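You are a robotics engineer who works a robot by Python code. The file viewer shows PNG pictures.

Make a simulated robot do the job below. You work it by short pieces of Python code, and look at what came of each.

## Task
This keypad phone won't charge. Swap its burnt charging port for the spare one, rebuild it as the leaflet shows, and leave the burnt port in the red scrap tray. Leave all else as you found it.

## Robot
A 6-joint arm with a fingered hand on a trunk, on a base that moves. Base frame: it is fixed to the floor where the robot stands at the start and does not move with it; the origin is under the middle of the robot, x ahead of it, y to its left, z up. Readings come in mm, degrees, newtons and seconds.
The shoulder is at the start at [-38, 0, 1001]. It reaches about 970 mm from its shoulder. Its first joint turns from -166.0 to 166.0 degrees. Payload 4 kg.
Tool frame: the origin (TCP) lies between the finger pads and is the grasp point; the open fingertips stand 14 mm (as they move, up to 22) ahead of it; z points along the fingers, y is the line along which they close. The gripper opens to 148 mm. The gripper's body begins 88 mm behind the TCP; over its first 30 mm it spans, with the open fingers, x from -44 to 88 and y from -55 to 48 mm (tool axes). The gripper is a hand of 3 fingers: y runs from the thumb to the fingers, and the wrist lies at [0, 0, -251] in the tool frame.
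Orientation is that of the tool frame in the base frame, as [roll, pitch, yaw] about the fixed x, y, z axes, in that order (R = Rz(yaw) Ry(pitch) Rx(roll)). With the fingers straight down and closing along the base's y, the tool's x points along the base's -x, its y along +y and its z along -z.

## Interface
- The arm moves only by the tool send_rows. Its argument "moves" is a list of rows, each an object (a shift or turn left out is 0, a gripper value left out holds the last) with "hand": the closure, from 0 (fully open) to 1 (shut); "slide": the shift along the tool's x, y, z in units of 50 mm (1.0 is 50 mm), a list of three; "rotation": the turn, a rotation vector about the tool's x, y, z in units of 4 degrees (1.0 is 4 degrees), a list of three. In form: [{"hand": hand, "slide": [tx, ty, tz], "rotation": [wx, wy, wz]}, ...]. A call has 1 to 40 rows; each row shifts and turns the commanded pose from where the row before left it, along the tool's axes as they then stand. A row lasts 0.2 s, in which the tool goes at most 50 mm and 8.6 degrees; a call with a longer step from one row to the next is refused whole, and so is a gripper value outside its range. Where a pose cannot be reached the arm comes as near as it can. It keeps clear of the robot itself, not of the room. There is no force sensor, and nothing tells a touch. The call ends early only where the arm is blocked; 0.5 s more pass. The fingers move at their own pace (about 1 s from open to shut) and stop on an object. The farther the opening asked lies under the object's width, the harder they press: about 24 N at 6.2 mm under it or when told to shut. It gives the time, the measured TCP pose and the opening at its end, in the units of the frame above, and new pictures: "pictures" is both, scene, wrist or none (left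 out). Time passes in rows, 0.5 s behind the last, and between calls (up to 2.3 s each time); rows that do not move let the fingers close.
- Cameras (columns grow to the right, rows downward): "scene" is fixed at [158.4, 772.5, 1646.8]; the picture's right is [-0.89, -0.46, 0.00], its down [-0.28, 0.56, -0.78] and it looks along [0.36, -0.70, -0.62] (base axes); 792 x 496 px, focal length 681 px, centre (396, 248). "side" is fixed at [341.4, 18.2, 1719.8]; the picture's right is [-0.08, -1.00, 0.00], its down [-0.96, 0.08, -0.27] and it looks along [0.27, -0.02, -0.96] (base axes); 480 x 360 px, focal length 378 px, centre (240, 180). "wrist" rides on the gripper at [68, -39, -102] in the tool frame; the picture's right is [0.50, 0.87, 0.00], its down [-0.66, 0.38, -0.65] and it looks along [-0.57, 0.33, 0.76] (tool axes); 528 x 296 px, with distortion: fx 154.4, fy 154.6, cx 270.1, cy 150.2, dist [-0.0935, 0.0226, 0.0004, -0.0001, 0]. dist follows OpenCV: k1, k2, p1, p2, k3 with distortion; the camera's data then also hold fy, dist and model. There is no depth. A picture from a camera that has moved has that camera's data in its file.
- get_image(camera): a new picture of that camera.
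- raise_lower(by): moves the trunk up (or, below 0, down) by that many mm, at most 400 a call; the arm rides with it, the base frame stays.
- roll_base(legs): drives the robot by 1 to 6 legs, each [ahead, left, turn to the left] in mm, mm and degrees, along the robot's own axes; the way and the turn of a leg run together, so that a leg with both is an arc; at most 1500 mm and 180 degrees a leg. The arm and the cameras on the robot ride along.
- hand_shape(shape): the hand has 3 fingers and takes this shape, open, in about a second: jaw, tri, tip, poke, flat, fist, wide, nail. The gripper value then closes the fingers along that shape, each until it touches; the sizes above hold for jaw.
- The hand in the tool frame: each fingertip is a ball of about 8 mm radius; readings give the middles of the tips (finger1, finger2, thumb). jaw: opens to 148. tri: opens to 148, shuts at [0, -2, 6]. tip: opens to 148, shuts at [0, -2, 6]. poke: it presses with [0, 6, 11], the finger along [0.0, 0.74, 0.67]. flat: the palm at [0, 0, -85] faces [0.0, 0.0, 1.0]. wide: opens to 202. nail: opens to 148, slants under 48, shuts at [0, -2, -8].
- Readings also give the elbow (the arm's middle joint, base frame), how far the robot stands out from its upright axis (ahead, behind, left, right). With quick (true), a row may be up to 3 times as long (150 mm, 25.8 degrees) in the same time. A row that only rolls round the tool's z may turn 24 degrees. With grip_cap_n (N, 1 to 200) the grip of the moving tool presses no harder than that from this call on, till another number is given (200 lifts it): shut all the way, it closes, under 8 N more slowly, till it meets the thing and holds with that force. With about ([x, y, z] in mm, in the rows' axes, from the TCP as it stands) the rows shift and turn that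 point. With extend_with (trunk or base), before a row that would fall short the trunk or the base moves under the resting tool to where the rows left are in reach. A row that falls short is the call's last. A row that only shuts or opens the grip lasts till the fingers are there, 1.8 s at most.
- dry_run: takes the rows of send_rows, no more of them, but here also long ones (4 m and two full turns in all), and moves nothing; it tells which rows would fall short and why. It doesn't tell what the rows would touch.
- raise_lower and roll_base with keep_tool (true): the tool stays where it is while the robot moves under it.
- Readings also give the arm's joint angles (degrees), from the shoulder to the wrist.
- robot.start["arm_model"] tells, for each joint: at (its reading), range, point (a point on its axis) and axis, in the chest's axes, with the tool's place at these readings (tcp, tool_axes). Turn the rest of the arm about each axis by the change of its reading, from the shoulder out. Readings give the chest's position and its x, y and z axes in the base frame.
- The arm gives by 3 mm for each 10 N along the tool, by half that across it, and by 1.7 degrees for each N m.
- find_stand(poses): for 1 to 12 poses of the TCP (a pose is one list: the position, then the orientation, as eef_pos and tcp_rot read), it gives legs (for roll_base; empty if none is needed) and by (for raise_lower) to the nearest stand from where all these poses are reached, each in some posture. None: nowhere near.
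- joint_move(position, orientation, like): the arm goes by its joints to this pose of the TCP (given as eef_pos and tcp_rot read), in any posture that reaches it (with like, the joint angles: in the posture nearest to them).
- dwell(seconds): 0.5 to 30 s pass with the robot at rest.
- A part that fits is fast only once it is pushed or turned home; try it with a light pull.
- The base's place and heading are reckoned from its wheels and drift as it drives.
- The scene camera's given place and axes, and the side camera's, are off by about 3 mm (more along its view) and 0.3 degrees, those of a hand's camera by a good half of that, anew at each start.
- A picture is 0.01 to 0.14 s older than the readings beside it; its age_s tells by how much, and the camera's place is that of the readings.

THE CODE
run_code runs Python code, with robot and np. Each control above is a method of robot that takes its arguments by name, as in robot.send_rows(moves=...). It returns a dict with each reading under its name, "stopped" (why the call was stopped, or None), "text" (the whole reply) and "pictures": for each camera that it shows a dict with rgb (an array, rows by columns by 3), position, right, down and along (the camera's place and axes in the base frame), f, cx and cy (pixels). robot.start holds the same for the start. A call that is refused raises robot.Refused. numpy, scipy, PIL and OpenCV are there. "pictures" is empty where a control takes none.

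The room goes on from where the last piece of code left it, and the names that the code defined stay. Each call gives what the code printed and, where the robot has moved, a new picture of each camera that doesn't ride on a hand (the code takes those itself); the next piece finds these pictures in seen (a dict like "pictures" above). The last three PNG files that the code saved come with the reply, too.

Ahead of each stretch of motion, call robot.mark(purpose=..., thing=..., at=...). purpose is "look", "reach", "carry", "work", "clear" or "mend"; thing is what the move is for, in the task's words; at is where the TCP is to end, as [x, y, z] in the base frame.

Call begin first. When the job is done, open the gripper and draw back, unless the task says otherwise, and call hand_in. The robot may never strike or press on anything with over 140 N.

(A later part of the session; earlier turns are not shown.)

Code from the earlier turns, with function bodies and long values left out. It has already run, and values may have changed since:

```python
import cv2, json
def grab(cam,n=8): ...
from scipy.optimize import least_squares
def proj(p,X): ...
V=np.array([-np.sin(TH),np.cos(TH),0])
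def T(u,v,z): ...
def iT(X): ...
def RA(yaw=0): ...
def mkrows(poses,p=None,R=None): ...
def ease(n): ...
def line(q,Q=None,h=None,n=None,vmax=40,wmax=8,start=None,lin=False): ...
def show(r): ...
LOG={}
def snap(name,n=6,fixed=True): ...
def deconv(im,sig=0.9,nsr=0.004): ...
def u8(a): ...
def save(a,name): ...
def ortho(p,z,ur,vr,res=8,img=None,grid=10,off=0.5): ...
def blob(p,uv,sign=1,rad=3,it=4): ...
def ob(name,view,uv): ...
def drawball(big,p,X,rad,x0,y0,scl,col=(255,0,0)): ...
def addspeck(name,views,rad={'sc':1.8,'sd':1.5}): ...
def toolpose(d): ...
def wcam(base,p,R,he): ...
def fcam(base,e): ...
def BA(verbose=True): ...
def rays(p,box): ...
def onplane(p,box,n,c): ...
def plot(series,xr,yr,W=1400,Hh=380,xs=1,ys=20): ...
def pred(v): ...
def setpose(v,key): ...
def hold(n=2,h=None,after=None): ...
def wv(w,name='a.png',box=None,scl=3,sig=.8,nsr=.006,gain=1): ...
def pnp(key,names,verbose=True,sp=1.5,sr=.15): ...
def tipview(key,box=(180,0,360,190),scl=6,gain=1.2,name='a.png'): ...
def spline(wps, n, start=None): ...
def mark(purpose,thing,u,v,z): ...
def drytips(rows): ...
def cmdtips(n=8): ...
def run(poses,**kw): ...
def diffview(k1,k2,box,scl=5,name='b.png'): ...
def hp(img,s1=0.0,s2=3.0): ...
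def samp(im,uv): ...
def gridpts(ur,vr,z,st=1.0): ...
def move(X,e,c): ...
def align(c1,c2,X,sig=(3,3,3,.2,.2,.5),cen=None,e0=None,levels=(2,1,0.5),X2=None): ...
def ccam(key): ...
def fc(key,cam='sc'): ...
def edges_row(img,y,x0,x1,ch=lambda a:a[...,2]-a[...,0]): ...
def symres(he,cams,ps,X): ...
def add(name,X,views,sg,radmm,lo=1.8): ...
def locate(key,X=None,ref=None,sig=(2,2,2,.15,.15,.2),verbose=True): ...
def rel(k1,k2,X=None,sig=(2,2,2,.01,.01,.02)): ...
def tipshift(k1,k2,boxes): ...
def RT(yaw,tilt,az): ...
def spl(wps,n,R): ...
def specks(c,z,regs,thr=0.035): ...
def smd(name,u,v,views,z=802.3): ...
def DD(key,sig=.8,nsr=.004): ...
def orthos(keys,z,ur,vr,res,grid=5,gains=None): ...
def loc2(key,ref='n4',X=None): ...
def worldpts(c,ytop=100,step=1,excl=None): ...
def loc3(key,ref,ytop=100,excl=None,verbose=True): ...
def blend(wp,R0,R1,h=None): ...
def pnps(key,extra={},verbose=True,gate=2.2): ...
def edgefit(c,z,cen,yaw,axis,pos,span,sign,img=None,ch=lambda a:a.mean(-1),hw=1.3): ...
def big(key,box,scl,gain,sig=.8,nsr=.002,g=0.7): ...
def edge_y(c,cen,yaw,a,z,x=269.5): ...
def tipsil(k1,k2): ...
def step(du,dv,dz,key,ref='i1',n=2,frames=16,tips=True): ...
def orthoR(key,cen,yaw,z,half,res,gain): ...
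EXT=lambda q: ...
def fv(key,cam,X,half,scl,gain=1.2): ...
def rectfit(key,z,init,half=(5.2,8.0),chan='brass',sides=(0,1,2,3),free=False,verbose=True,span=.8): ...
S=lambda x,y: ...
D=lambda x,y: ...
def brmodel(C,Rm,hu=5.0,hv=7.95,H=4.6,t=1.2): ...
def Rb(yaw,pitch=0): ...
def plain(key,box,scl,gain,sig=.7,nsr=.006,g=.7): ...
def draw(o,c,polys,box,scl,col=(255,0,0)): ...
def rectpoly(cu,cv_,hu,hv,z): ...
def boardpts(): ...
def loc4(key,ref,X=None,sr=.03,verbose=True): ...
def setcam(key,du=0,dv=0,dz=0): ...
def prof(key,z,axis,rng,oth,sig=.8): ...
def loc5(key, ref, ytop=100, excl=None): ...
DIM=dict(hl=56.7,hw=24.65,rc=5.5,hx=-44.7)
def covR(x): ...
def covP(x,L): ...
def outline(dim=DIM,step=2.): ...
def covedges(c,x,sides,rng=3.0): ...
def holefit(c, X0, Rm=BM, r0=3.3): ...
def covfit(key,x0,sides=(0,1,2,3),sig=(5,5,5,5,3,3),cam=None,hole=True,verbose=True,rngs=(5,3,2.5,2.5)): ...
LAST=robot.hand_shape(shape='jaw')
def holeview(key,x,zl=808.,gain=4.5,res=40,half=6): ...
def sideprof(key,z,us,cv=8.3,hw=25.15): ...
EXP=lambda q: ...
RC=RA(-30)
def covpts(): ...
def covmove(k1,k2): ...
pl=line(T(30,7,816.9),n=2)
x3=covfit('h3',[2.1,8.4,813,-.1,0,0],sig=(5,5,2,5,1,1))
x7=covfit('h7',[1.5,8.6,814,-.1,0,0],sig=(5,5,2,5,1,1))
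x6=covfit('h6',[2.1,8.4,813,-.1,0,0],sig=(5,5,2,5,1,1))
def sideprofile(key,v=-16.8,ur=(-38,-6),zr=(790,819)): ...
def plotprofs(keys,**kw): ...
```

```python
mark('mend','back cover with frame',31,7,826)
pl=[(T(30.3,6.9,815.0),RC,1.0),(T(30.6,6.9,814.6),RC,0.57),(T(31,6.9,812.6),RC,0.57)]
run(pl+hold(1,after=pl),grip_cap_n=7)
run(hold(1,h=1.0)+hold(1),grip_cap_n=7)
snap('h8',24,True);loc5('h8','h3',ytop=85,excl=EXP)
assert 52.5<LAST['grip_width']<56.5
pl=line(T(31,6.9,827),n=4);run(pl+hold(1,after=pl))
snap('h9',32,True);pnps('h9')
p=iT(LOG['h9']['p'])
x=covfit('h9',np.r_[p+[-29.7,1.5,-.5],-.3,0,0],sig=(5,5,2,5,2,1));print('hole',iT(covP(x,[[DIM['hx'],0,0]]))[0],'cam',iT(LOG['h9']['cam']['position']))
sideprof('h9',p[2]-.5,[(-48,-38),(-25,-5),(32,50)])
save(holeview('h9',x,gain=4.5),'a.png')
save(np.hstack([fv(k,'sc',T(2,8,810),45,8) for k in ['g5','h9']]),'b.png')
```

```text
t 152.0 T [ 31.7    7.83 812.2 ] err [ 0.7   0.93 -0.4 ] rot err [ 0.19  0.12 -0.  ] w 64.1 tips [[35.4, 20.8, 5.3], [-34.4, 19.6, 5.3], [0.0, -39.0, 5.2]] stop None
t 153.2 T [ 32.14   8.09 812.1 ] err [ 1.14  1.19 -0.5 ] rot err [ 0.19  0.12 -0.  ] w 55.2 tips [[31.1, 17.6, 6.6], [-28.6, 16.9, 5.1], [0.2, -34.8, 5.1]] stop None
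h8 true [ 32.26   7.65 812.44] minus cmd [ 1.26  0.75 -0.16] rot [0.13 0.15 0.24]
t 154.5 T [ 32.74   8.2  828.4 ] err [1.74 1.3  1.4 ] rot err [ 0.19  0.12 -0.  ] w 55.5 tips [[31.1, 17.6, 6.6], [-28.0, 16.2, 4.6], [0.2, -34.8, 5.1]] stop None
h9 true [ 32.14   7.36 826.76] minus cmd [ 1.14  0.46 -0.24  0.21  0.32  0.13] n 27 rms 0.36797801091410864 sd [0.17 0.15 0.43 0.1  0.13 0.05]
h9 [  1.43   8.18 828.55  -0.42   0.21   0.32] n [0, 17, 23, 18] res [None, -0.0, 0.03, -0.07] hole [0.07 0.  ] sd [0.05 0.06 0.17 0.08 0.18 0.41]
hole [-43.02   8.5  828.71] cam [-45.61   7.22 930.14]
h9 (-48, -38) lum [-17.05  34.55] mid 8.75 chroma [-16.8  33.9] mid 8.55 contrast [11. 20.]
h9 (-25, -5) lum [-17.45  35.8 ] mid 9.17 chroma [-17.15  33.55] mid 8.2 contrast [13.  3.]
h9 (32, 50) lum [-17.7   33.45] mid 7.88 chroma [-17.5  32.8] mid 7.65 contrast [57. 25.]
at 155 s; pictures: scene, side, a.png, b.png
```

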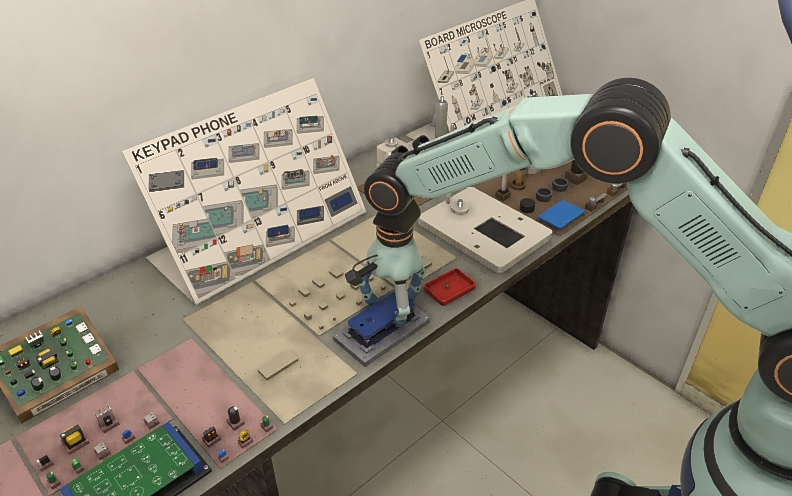

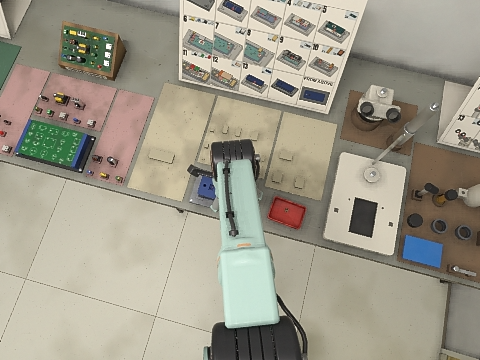

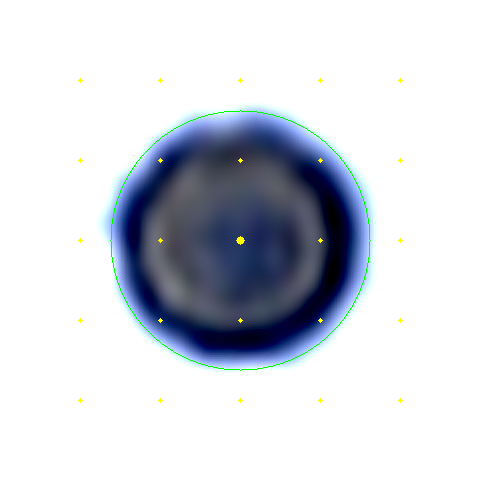

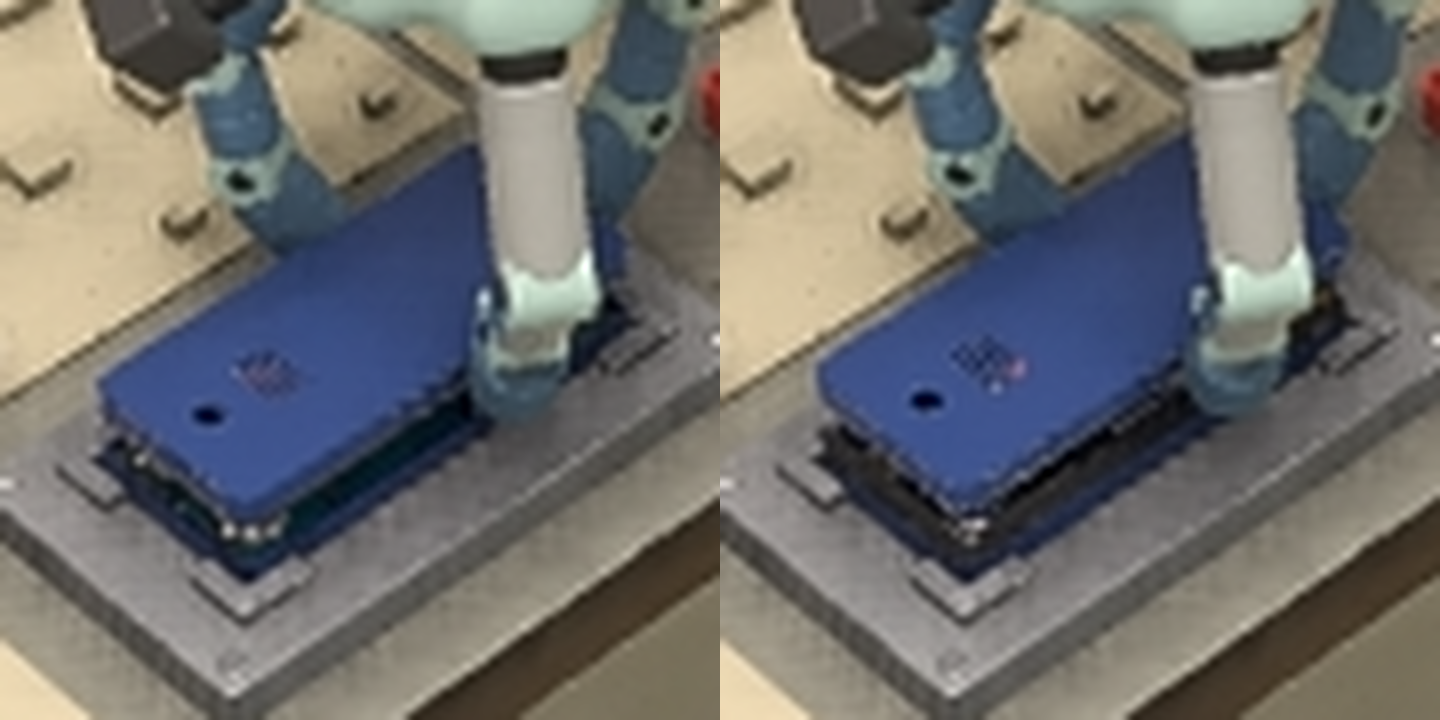

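```python
LOG['h9']['sc']=grab('scene',24)
save(fv('h9','sc',T(0,0,810),36,20,1.7),'c.png')
mark('mend','back cover',31,7,812)
pl=line(T(31.1,7.0,816.2),n=4);run(pl+hold(1,after=pl))
snap('h10',40,True);loc5('h10','h3',ytop=85,excl=EXP)
p=iT(LOG['h10']['p'])
x=covfit('h10',np.r_[p+[-30.5,1.0,.5],-.3,0,0],sig=(5,5,2,5,2,1));print('hole',iT(covP(x,[[DIM['hx'],0,0]]))[0],'cam',iT(LOG['h10']['cam']['position']))
sideprof('h10',p[2]+.5,[(-48,-38),(-25,-5),(32,50)])
sideprof('h6',813,[(-48,-38),(-25,-5),(32,50)]);sideprof('h2',813,[(-48,-38),(-25,-5),(32,50)])
save(holeview('h10',x,gain=3.3),'a.png')
```

```text
t 155.6 T [ 31.25   6.72 817.1 ] err [ 0.15 -0.28  0.9 ] rot err [ 0.19  0.12 -0.  ] w 55.7 tips [[30.6, 16.8, 5.4], [-28.2, 17.0, 4.6], [0.2, -34.8, 5.1]] stop None
h10 true [ 31.95   7.63 817.25] minus cmd [0.85 0.63 1.05] rot [-0.03 -0.14  0.13]
h10 [  0.68   8.21 822.34   0.85   2.71   0.86] n [0, 17, 16, 8] res [None, 0.02, -0.08, -0.23] hole [ 0.03 -0.02] sd [0.06 0.06 0.3  0.09 0.29 0.43]
hole [-43.71   7.55 824.43] cam [-46.62   7.93 920.02]
h10 (-48, -38) lum [-18.45  35.05] mid 8.3 chroma [-17.65  32.6 ] mid 7.48 contrast [ 5. 13.]
h10 (-25, -5) lum [-17.75  36.45] mid 9.35 chroma [-17.45  32.8 ] mid 7.68 contrast [ 7. -0.]
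h10 (32, 50) lum [-17.1   34.75] mid 8.82 chroma [-16.95  33.15] mid 8.1 contrast [48.  5.]
h6 (-48, -38) lum [-18.55  35.25] mid 8.35 chroma [-15.9   33.65] mid 8.88 contrast [5. 5.]
h6 (-25, -5) lum [-16.1   31.85] mid 7.88 chroma [-16.05  33.5 ] mid 8.72 contrast [11. -4.]
h6 (32, 50) lum [-16.6   35.65] mid 9.52 chroma [-16.35  33.2 ] mid 8.42 contrast [38.  3.]
h2 (-48, -38) lum [-17.9  35.2] mid 8.65 chroma [-16.05  33.5 ] mid 8.72 contrast [4. 5.]
h2 (-25, -5) lum [-16.2   32.45] mid 8.12 chroma [-16.15  33.4 ] mid 8.63 contrast [ 7. -6.]
h2 (32, 50) lum [-16.55  35.4 ] mid 9.42 chroma [-16.35  33.15] mid 8.4 contrast [39.  4.]
at 156 s; pictures: scene, side, c.png, a.png
```

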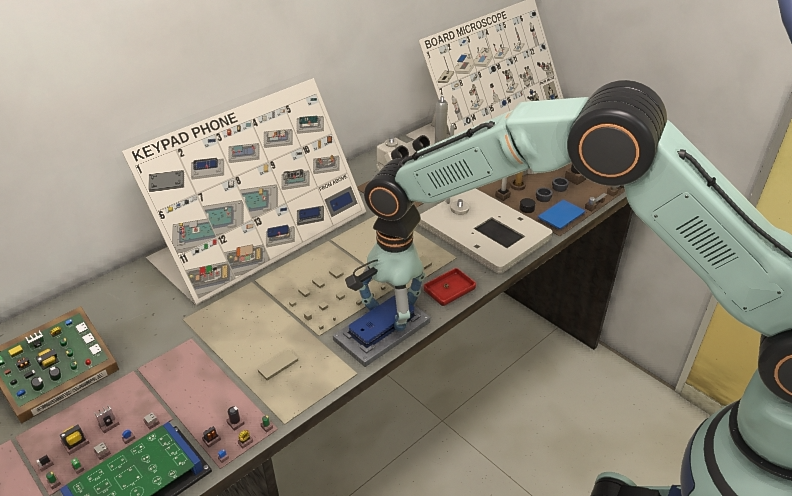

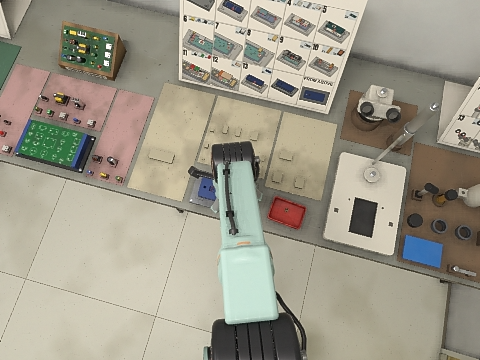

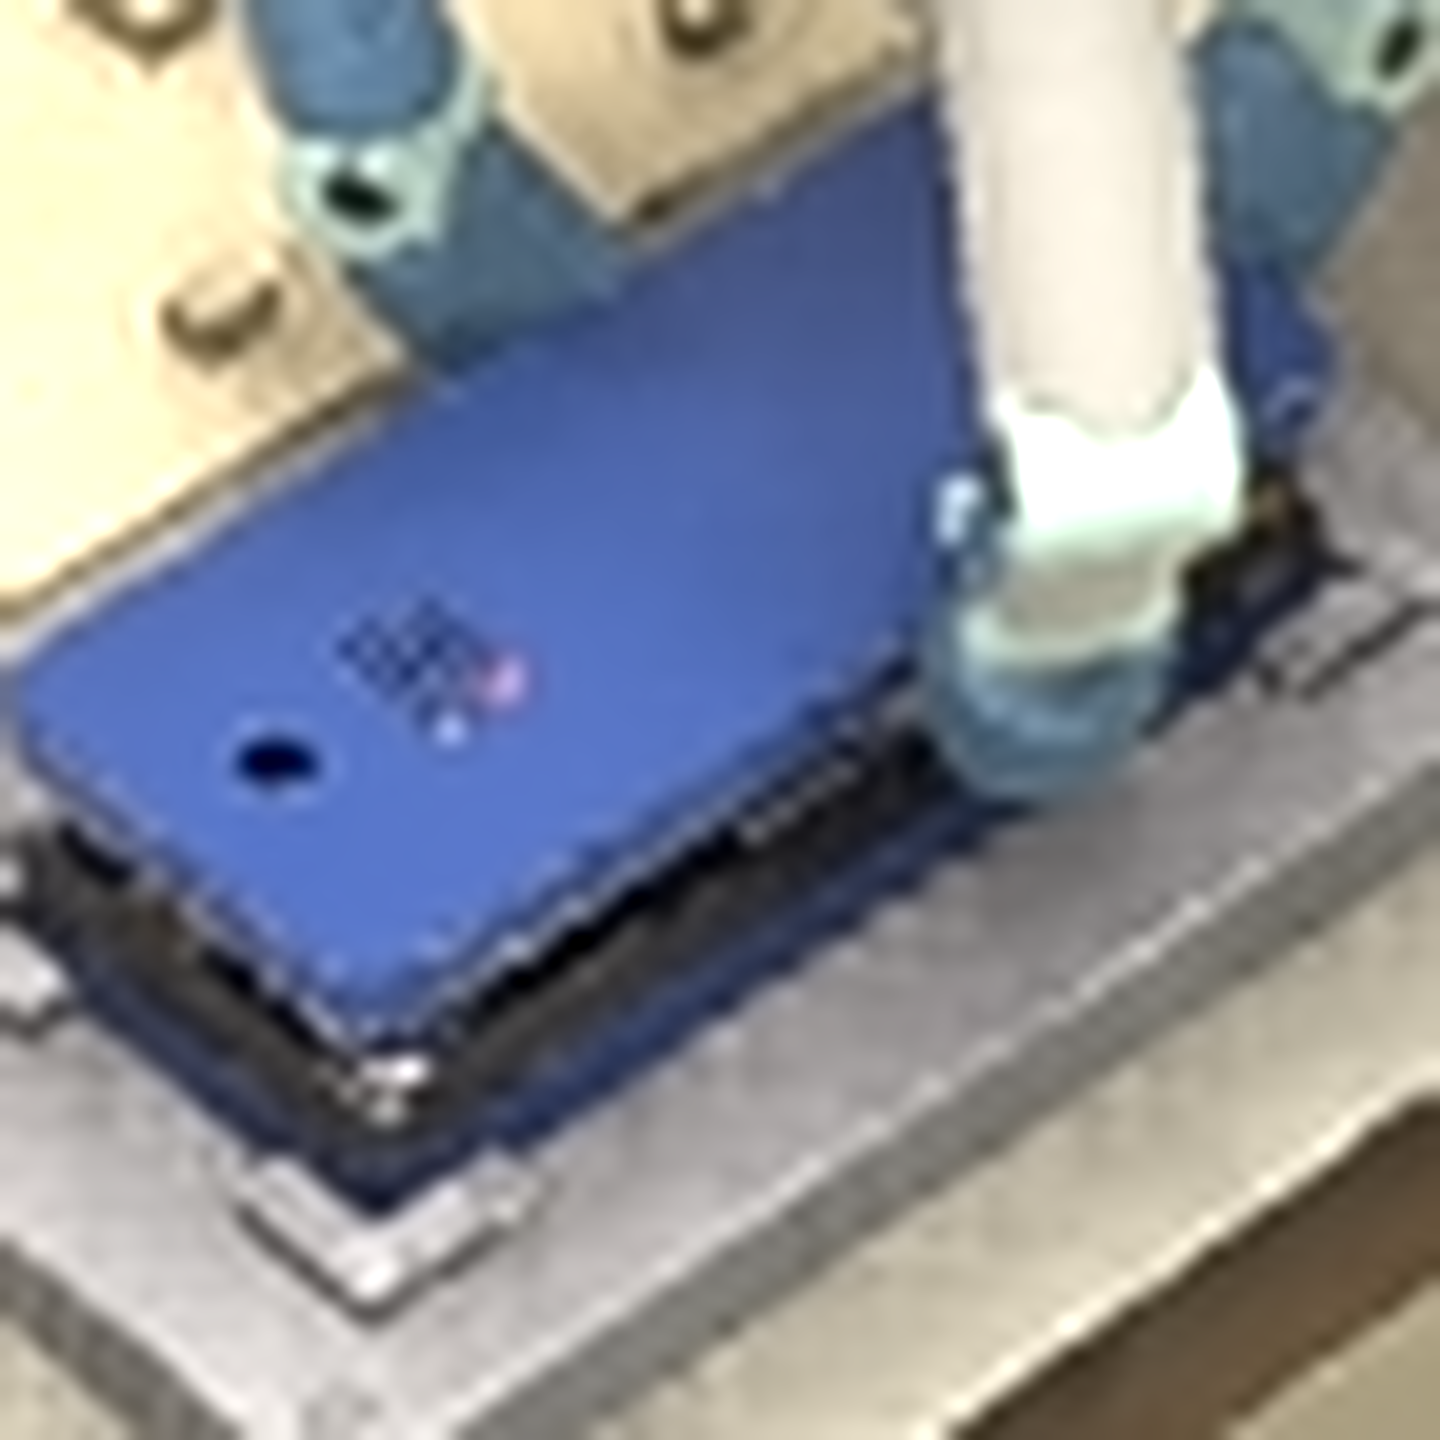

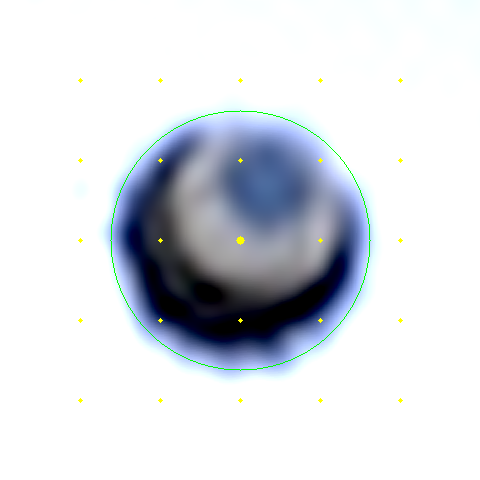

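```python
LOG['h10']['sc']=grab('scene',24)
save(np.hstack([fv(k,'sc',T(0,0,810),36,10,1.5) for k in ['h6','h10']]),'c.png')
save(plotprofs(['start','h8','h9','h10','g5'],zr=(800,829)) if False else plotprofs(['start','h8','h10']),'a.png')
save(np.hstack([wv(LOG[k]['w'],None,(200,0,340,190),scl=3.6,gain=1.3) for k in ['h8','h9','h10']]),'b.png')
for k in ['h8','h9','h10']:
    p=iT(LOG[k]['cmd']['p']);xx=covfit(k,np.r_[p+[-30.7,1.0,1],-.3,0,0],sig=(5,5,4,5,3,1),cam=ccam(k));print('  rel',xx[:3]-p)
```

```text
h8 [  0.63   7.72 814.33  -0.3   -0.05  -0.6 ] n [1, 17, 16, 3] res [-0.17, -0.01, 0.04, -0.05] hole [ 0.01 -0.02] sd [0.05 0.07 0.3  0.09 0.3  0.44]
  rel [-30.37   0.82   1.73]
h9 [  0.27   7.8  828.64  -0.55  -0.09   0.15] n [0, 17, 23, 18] res [None, -0.01, 0.03, -0.06] hole [0.06 0.  ] sd [0.06 0.06 0.17 0.08 0.18 0.41]
  rel [-30.73   0.9    1.64]
h10 [ -0.17   7.66 821.57   0.74   3.03   0.85] n [0, 17, 16, 8] res [None, 0.01, -0.07, -0.16] hole [ 0.01 -0.02] sd [0.06 0.06 0.3  0.09 0.29 0.43]
  rel [-31.27   0.66   5.37]
at 156 s; pictures: c.png, a.png, b.png
```

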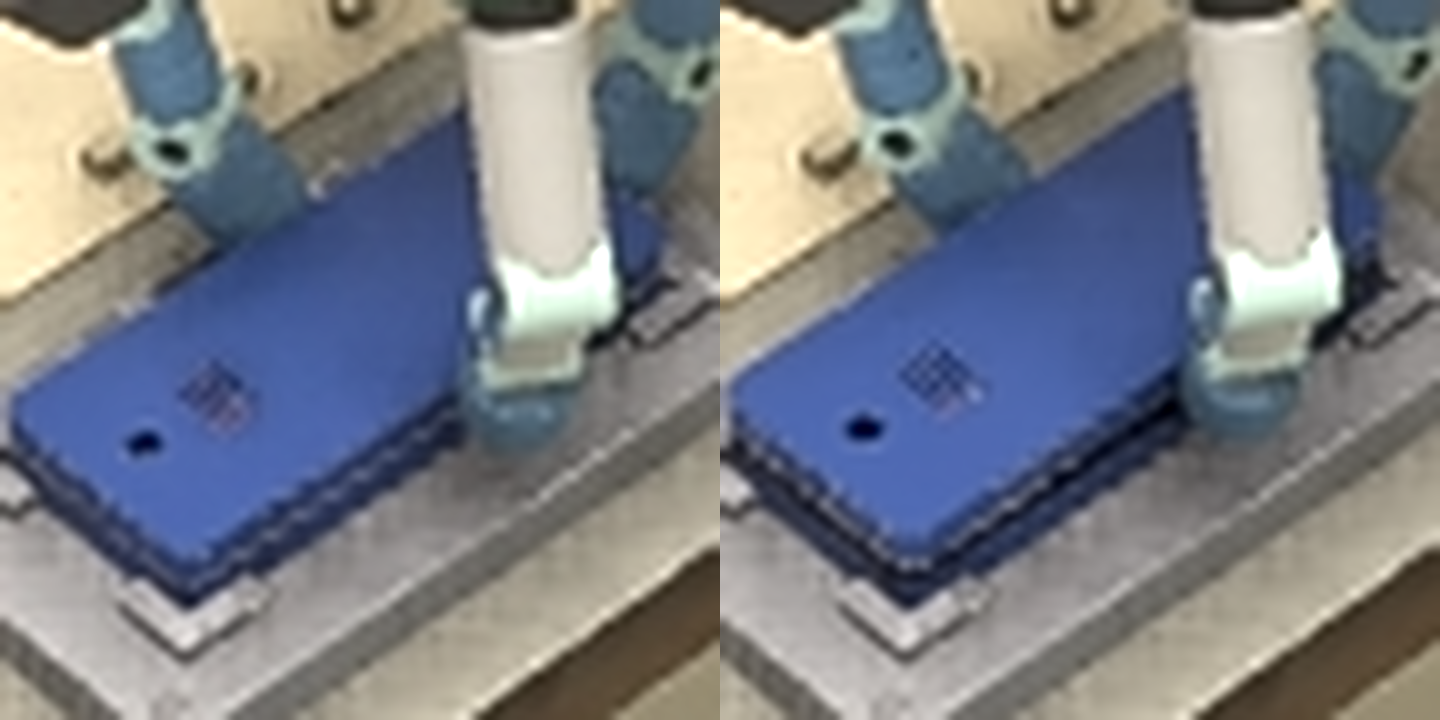

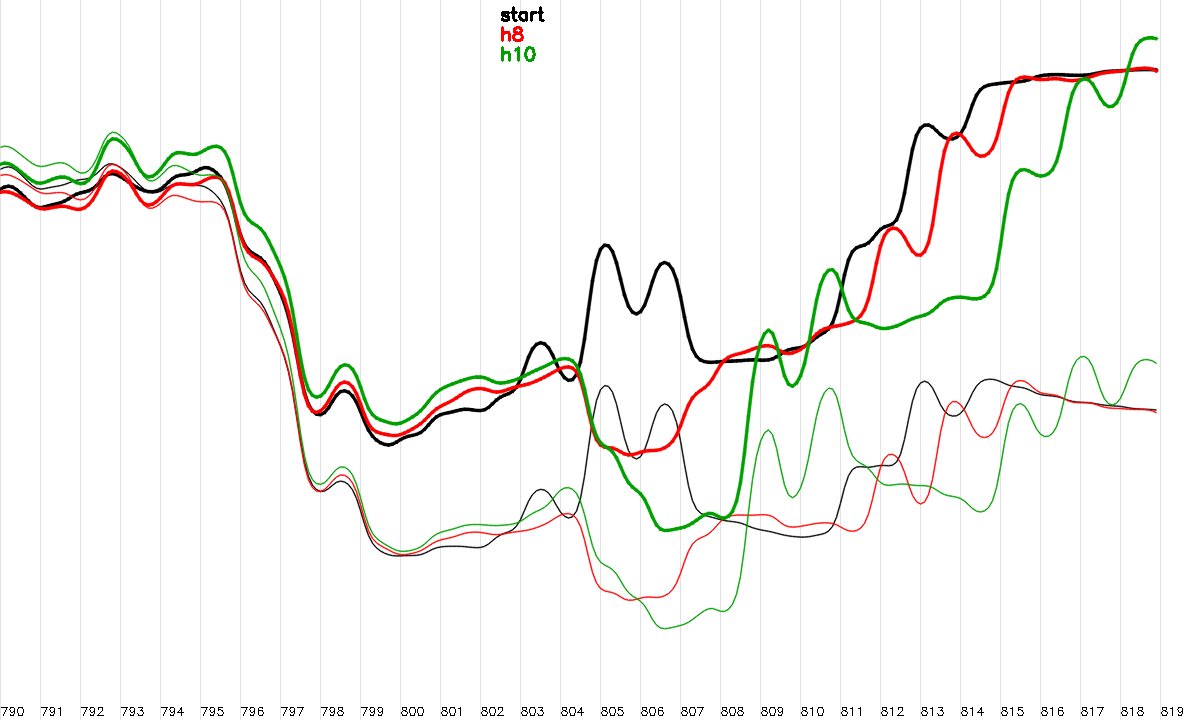

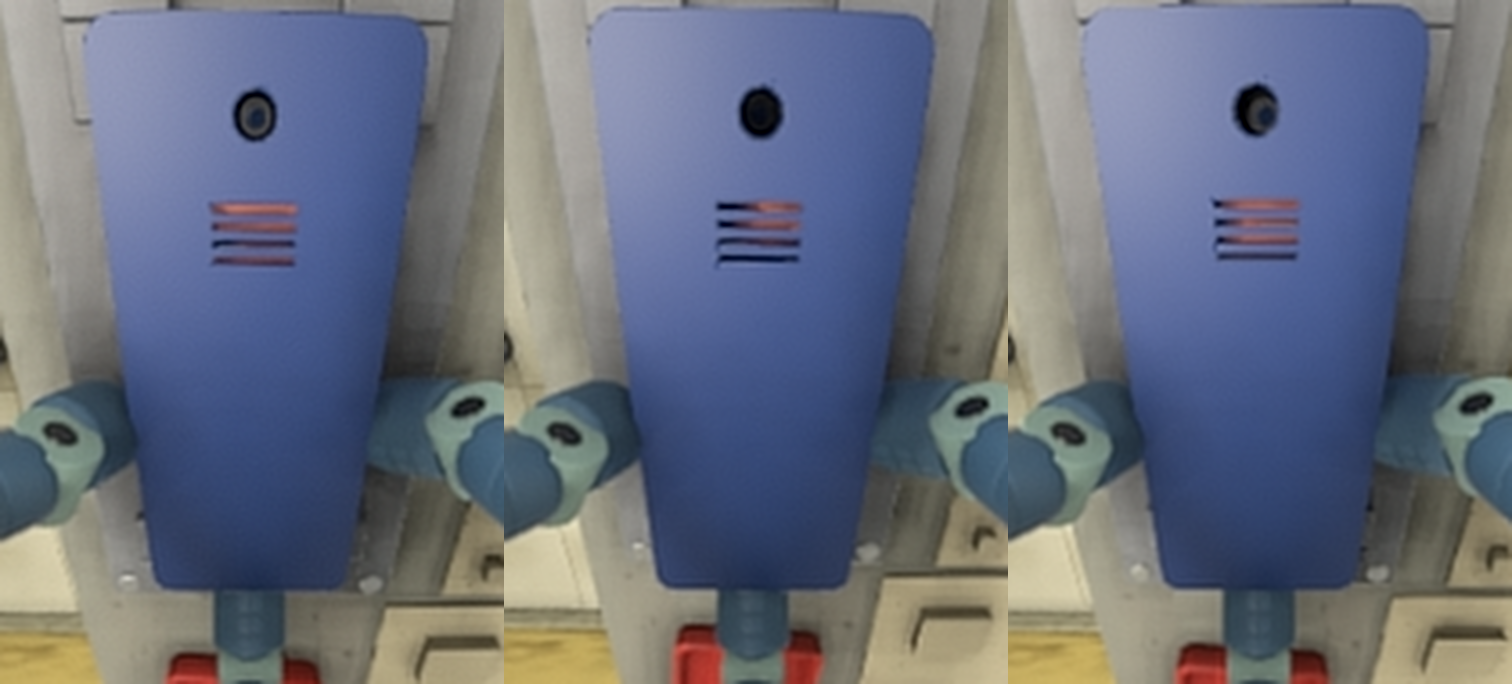

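```python
def outline2(step=2.):
    hl,hw,rc=56.6,24.85,5.6;P=[];N=[];S=[]
    for a in np.arange(-hl+rc,hl-rc+.1,step):
        for s,i in ((-1,2),(1,3)): P.append((a,s*hw,0));N.append((0,s,0));S.append(i)
    for b in np.arange(-hw+rc+.25,hw-rc,step/2):
        for s,i in ((-1,0),(1,1)): P.append((s*hl,b,0));N.append((s,0,0));S.append(i)
    return np.array(P),np.array(N,float),np.array(S)
def cedges(c,x,sides,rng,mode):
    P,N,S=outline2();m=np.isin(S,sides);P,N,S=P[m],N[m],S[m]
    q=proj(c,covP(x,P));tq=proj(c,covP(x,P+np.cross(N,[0,0,1.])))-q;n=np.c_[tq[:,1],-tq[:,0]];n/=np.linalg.norm(n,axis=1)[:,None]
    n*=np.sign(((proj(c,covP(x,P+N))-q)*n).sum(1))[:,None]
    im=c['avg'].astype(np.float32);H_,W_=im.shape[:2];ss=np.arange(-rng,rng+.01,.1);out=[]
    for i in range(len(P)):
        pts=q[i]+ss[:,None]*n[i];ok=(pts.min(1)>.6)
        if (~ok).sum()>12: continue
        I=samp(im,np.maximum(pts,.6)).reshape(len(ss),3);a=I[:4].mean(0);b=I[-4:].mean(0)
        if a[2]/a[0]<1.2: continue
        if mode=='chroma':
            if b[2]/b[0]>1.12: continue
            f=I[:,2]-I[:,0]
        else:
            f=I[:,2]
            if a[2]-b[2]<15: continue
        al=(f-f[:4].mean())/(f[-4:].mean()-f[:4].mean());j=np.where((al[:-1]<.5)&(al[1:]>=.5))[0]
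        if len(j)<1: continue
        j=j[0];s=ss[j]+.1*(.5-al[j])/(al[j+1]-al[j]);out.append((P[i],q[i]+s*n[i],n[i],S[i]))
    return out
def covfit2(key,x0,scene=True,sig=(5,5,5,5,5,10),verbose=True):
    cw=LOG[key]['cam'];x0=np.array(x0,float);x=x0.copy();sig=np.array(sig,float);rob=lambda r:np.sign(r)*np.sqrt(2*(np.sqrt(1+r*r)-1));H0=np.array([[DIM['hx'],0,0.]])
    for it,rng in enumerate((5,4,3,3,3)):
        G=[(cw,cedges(cw,x,(0,1,2,3),rng,'chroma'),.4)]
        if scene:
            cs=fc(key,'sc');G+=[(cs,cedges(cs,x,(1,3),max(2,rng*.6),'chroma'),.3),(cs,cedges(cs,x,(0,2),max(1.5,rng*.4),'blue'),.4)]
        G=[(c,np.array([e[0] for e in E]),np.array([e[1] for e in E]),np.array([e[2] for e in E]),np.array([e[3] for e in E]),s) for c,E,s in G if len(E)]
        hq=proj(cw,holefit(cw,covP(x,H0)[0],covR(x))[0][None]) if it else None
        f=lambda y:np.concatenate([rob(((proj(c,covP(y,P))-Q)*n).sum(1)/s) for c,P,Q,n,S,s in G]+[(y-x0)/sig]+([] if hq is None else [(proj(cw,covP(y,H0))-hq).ravel()/.15]))
        x=least_squares(f,x).x
    if verbose: print(key,np.round(x,2),[[(int((S==i).sum()),round(float(np.median(((proj(c,covP(x,P))-Q)*n).sum(1)[S==i])),2)) for i in range(4) if (S==i).any()] for c,P,Q,n,S,s in G])
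    return x
for k in ['h2','h3','h6','h7','h8']: covfit2(k,[1.8,8.6,813.5,-.2,0,0])
loc5('h9','g5',ytop=85,excl=EXP);covfit2('h9',[1.4,8.2,828,-.4,0,0])
x10=covfit2('h10',[0.7,8.0,821,.5,2,4]);x10w=covfit2('h10',x10,scene=False)
for xx in (x10,x10w): print(np.round(iT(covP(xx,[[-56,-25,0],[-56,25,0],[56,25,0],[56,-25,0]])),1))
```

```text
h2 [  1.56   8.41 812.88  -0.31  -0.51   0.98] [[(39, -0.09), (27, -0.09), (52, 0.03), (46, -0.01)], [(1, -0.47), (41, 0.07)], [(38, 0.03), (33, -0.24)]]
h3 [  1.59   8.37 812.87  -0.26  -0.57   0.98] [[(39, -0.07), (21, -0.11), (42, 0.02), (41, -0.02)], [(40, 0.03)], [(38, -0.01), (32, -0.17)]]
h6 [  1.52   8.48 812.83  -0.41  -0.58   1.09] [[(39, -0.13), (21, -0.13), (42, 0.02), (41, -0.02)], [(40, 0.07)], [(38, 0.03), (33, -0.24)]]
h7 [  0.92   8.6  814.41  -0.29  -0.68   0.54] [[(39, -0.15), (21, -0.12), (42, -0.0), (41, -0.07)], [(1, -0.51), (41, 0.13)], [(37, 0.06), (32, -0.33)]]
h8 [  1.6    8.04 814.06  -0.36  -0.29   1.15] [[(39, -0.12), (21, -0.25), (41, -0.04), (40, -0.02)], [(39, -0.02)], [(38, -0.16), (32, -0.16)]]
h9 true [ 31.44   7.46 827.22] minus cmd [0.44 0.56 0.22] rot [ 0.07  0.01 -0.03]
h9 [  0.56   8.02 828.6   -0.83  -0.45   1.46] [[(24, -0.09), (21, -0.17), (42, -0.01), (41, 0.02)], [(1, -0.59), (41, -0.01)], [(37, -0.04), (29, -0.17)]]
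h10 [  0.85   7.66 818.55   0.32  -0.65   0.54] [[(6, -0.25), (21, -0.14), (41, -0.15), (40, -0.21)], [(40, 0.13)], [(38, -0.08), (29, -0.3)]]
h10 [  0.88   7.74 819.06   0.39  -0.21   0.39] [[(3, -0.25), (21, -0.05), (42, 0.02), (41, 0.07)]]
[[-55.  -17.7 817.7]
 [-55.3  32.3 818.1]
 [ 56.7  33.  819.4]
 [ 57.  -17.  818.9]]
[[-54.9 -17.6 818.7]
 [-55.3  32.4 819. ]
 [ 56.7  33.1 819.4]
 [ 57.1 -16.9 819.1]]
at 156 s; pictures: none, as the robot has not moved
```

```python
XS=np.array([1.56,8.42,812.86,-.32,-.55,1.0])
RC=RA(-30.65)
pl=line(T(31.8,7.45,816.6),RC,n=2);run(pl+hold(1,after=pl))
snap('h11',40,True);LOG['h11']['sc']=grab('scene',12);loc5('h11','h3',ytop=85,excl=EXP)
x=covfit2('h11',[1.5,8.4,818.5,-.3,-.6,.7]);print('minus seat',x-XS)
save(holeview('h11',x,gain=3.3),'a.png')
```

```text
t 156.3 T [ 32.75   7.88 816.8 ] err [0.95 0.43 0.2 ] rot err [ 0.1   0.17 -0.05] w 55.7 tips [[31.3, 18.1, 4.7], [-28.2, 17.0, 4.6], [0.2, -34.8, 5.1]] stop None
h11 true [ 32.58   7.98 817.48] minus cmd [0.78 0.53 0.88] rot [-0.04 -0.1   0.12]
h11 [  1.4    8.36 818.62  -0.48  -0.83   0.78] [[(9, -0.32), (21, -0.13), (41, -0.13), (40, -0.24)], [(1, -0.34), (40, 0.09)], [(38, -0.1), (29, -0.35)]]
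minus seat [-0.16 -0.06  5.76 -0.16 -0.28 -0.22]
at 156 s; pictures: scene, side, a.png
```

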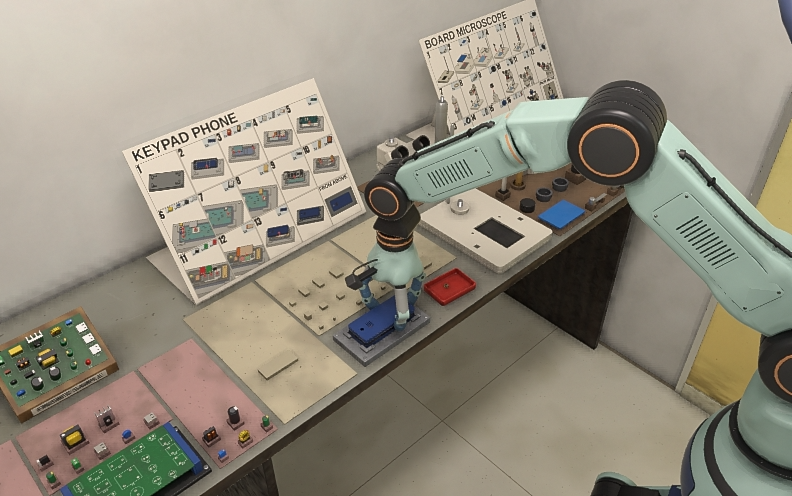

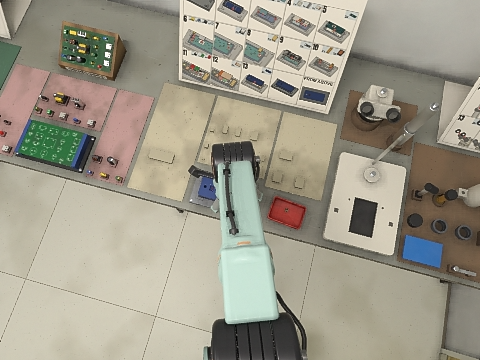

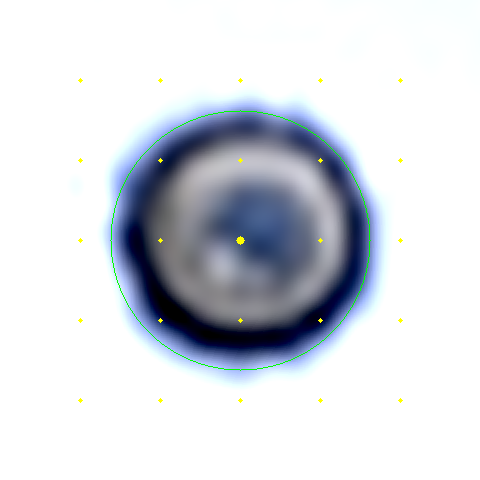

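```python
RC=RA(-30.55)
pl=line(T(32.05,7.6,809.8),RC,n=5);run(pl+hold(1,after=pl))
snap('h12',40,True);LOG['h12']['sc']=grab('scene',12);loc5('h12','h8',ytop=85,excl=EXP)
x=covfit2('h12',[1.5,8.4,813.3,-.3,-.6,.7]);print('minus seat',x-XS)
save(holeview('h12',x,gain=3),'a.png')
save(plotprofs(['start','h6','h12']),'b.png')
```

```text
t 157.6 T [ 32.81   8.01 810.9 ] err [0.76 0.41 1.1 ] rot err [ 0.1   0.17 -0.15] w 55.2 tips [[30.7, 17.9, 5.5], [-27.7, 16.4, 4.8], [0.2, -34.8, 5.1]] stop None
h12 true [ 33.51   7.72 810.87] minus cmd [1.46 0.12 1.07] rot [0.2  0.35 0.13]
h12 [  2.41   8.25 813.21  -0.37   0.02   1.1 ] [[(21, 0.05), (41, -0.09), (40, -0.04)], [(39, -0.11)], [(39, -0.42), (32, -0.02)]]
minus seat [ 0.85 -0.17  0.35 -0.05  0.57  0.1 ]
at 158 s; pictures: scene, side, a.png, b.png
```

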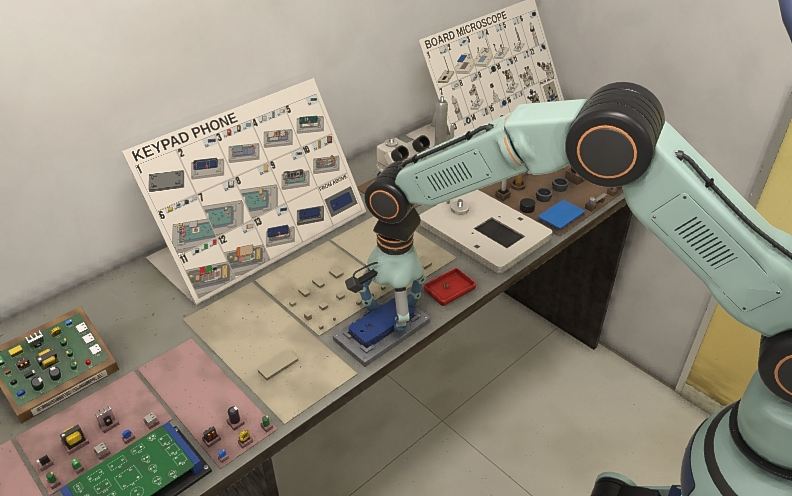

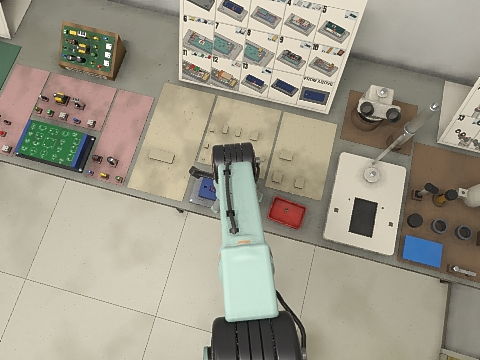

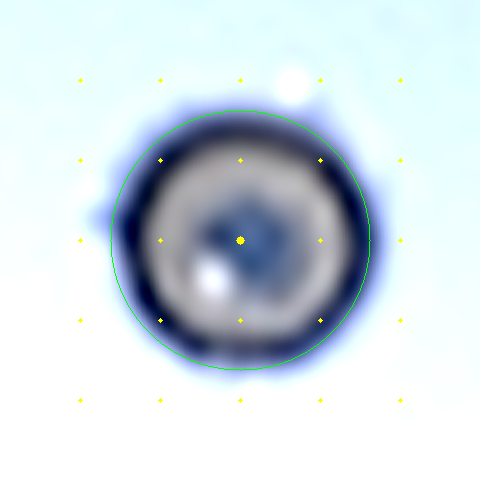

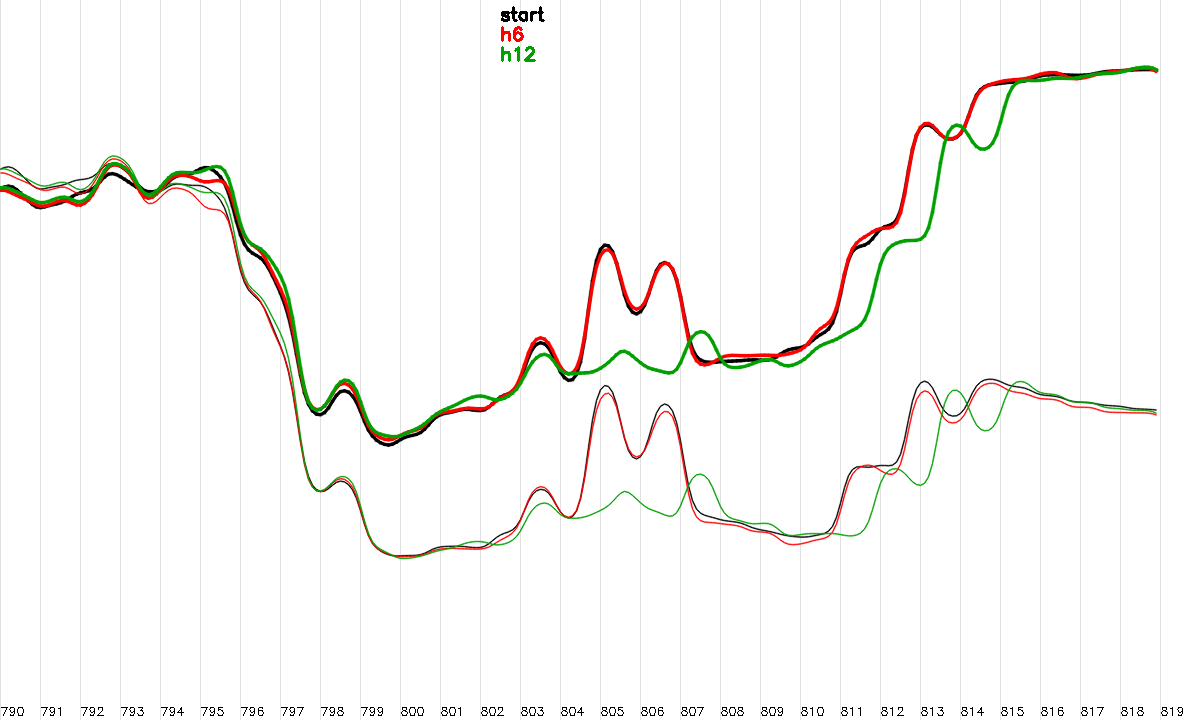

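```python
mark('work','back cover',2,8.3,815)
R0=RA(-30)
pl=[(T(31.8,7.6,810.4),RC,0.54),(T(31.6,7.6,811.6),RC,0.54)]
pl+=blend(line(T(27,7.8,834),n=3,start=(pl[-1][0],RC,.54)),RC,R0,0.54)
pl+=[(q,Q,1.0) for q,Q,_ in line(T(1,8.0,833),n=4,start=(pl[-1][0],R0,1.))]
run(pl+hold(1,after=pl),grip_cap_n=15)
snap('k0',8,True)
pl=line(T(1,7.8,815.5),n=7);run(pl+hold(2,after=pl))
snap('k1',24,True);LOG['k1']['sc']=grab('scene',12)
save(plotprofs(['start','k0','k1']),'b.png')
save(np.hstack([fv(k,'sc',T(2,8,806),45,8) for k in ['start','k1']]),'a.png')
```

```text
t 160.7 T [  1.91   7.78 834.3 ] err [ 0.91 -0.22  1.3 ] rot err [ 0.22 -0.01 -0.3 ] w 40.2 tips [[23.0, 13.2, 6.0], [-22.8, 13.2, 5.4], [-0.5, -28.5, 4.6]] stop None
t 163.4 T [ -0.22   8.41 824.8 ] err [-1.22  0.61  9.3 ] rot err [ 0.44  0.56 -0.1 ] w 4.7 tips [[3.0, 5.0, 5.0], [-11.4, 5.9, 2.2], [0.6, -5.0, 5.2]] stop None
at 163 s; pictures: scene, side, b.png, a.png
```

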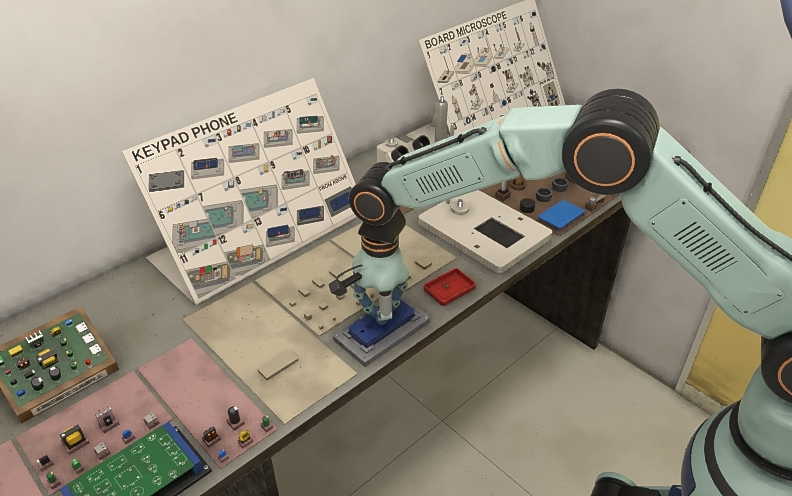

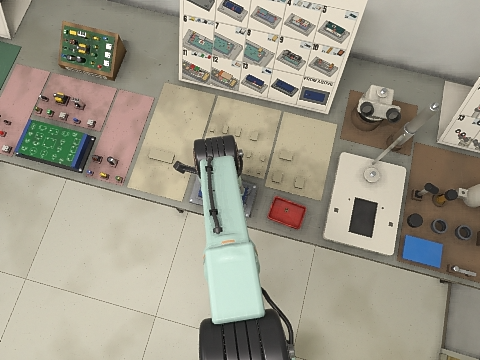

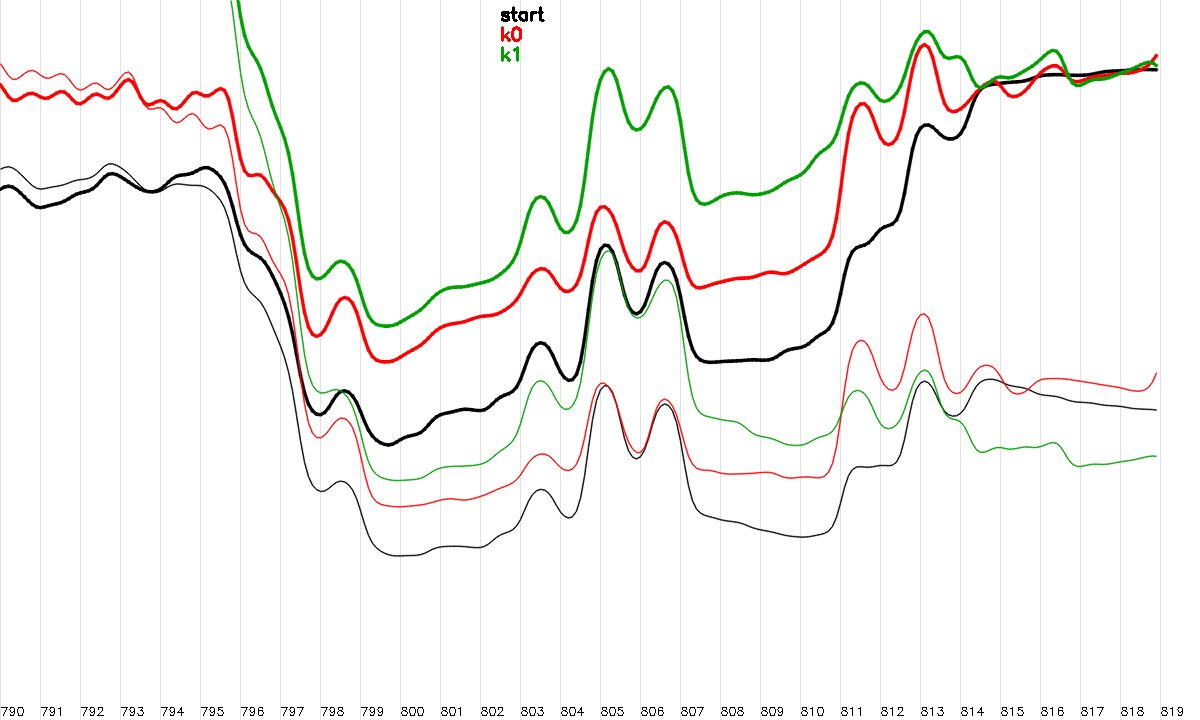

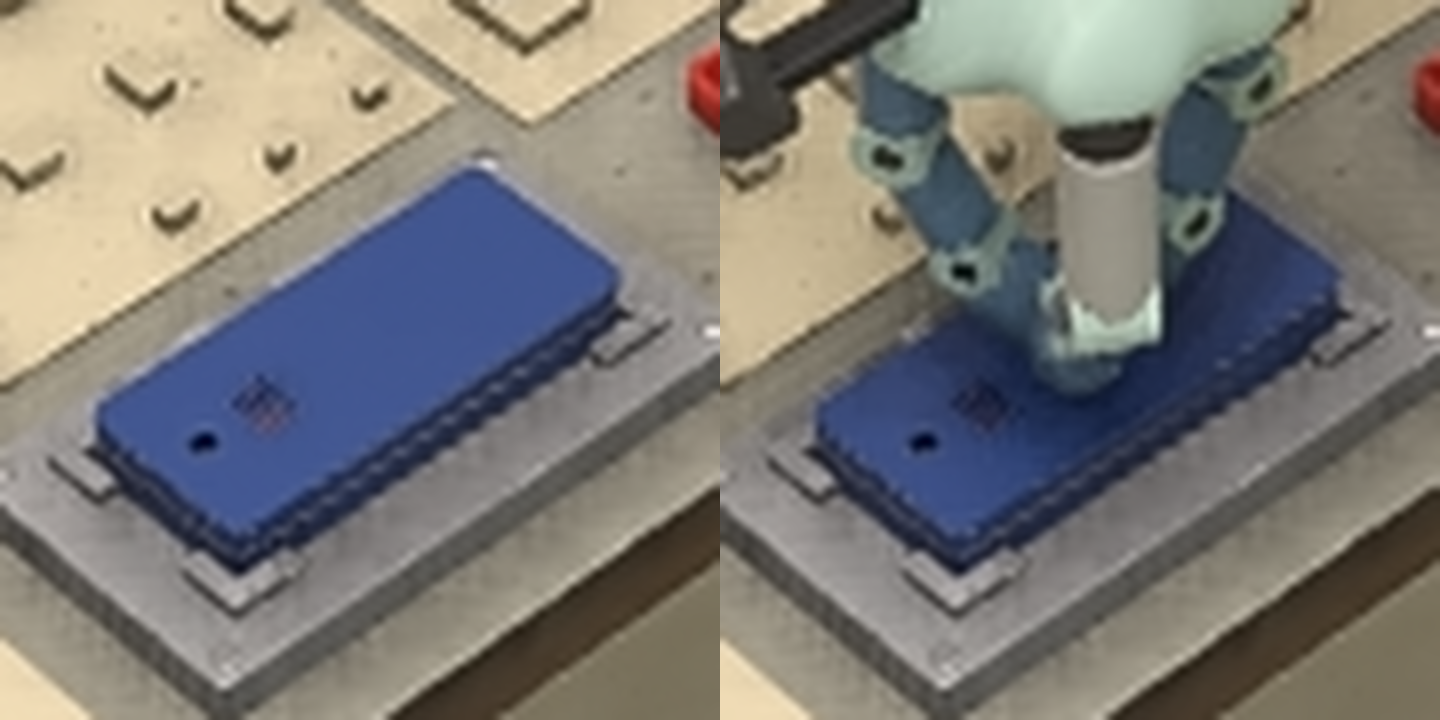

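```python
mark('work','back cover',30,7,816.4)
RC=RA(-30)
pl=line(T(1,7.8,831),n=4)
pl+=[(q,Q,0.53) for q,Q,_ in line(T(29.5,7,833),n=4,start=(pl[-1][0],RC,1.))]
run(pl,grip_cap_n=15)
assert LAST['grip_width']>66
pl=line(T(29.5,7,813.6),n=4);run(pl)
run(hold(1,h=1.0)+hold(2),grip_cap_n=1.5)
snap('k2',32,True);loc5('k2','h3',ytop=85,excl=EXP);covmove('h3','k2')
pl=line(T(29.5,7,816.2),n=3);run(pl+hold(1,after=pl))
snap('k3',32,True);LOG['k3']['sc']=grab('scene',12);loc5('k3','h3',ytop=85,excl=EXP);covmove('k2','k3')
save(plotprofs(['start','k2','k3','h7']),'b.png')
```

```text
t 165.3 T [ 29.53   7.38 834.1 ] err [0.03 0.38 1.1 ] rot err [ 0.1   0.17 -0.3 ] w 69.0 tips [[36.6, 20.9, 6.1], [-36.0, 21.1, 6.1], [1.0, -42.6, 5.2]] stop None
t 166.4 T [ 30.67   7.15 813.3 ] err [ 1.17  0.15 -0.3 ] rot err [ 0.05  0.09 -0.3 ] w 69.0 tips [[36.6, 20.9, 6.1], [-37.9, 21.1, 5.8], [1.0, -42.6, 5.2]] stop None
t 167.9 T [ 30.99   7.15 813.4 ] err [ 1.49  0.15 -0.2 ] rot err [ 0.05  0.09 -0.3 ] w 56.3 tips [[31.7, 18.5, 6.2], [-30.7, 18.0, 6.2], [-0.7, -35.9, 6.3]] stop None
k2 true [ 30.31   7.53 814.05] minus cmd [0.81 0.53 0.45] rot [ 0.14  0.03 -0.23]
k2 vs h3 cover moved [ 0.02  0.05 -0.17 -0.23 -0.06 -0.36] 0.905 [0.01 0.02 0.06 0.18 0.07 0.03]
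t 169.0 T [ 31.53   7.13 815.6 ] err [ 2.03  0.13 -0.6 ] rot err [ 0.05  0.09 -0.3 ] w 56.7 tips [[31.7, 18.5, 6.2], [-30.7, 18.0, 6.2], [-0.7, -35.9, 6.3]] stop None
k3 true [ 30.59   7.71 815.41] minus cmd [ 1.09  0.71 -0.79] rot [ 0.04 -0.04 -0.24]
k3 vs k2 cover moved [-0.09 -0.02  0.13  0.73 -0.15 -0.12] 0.884 [0.01 0.02 0.06 0.18 0.08 0.03]
at 169 s; pictures: scene, side, b.png
```

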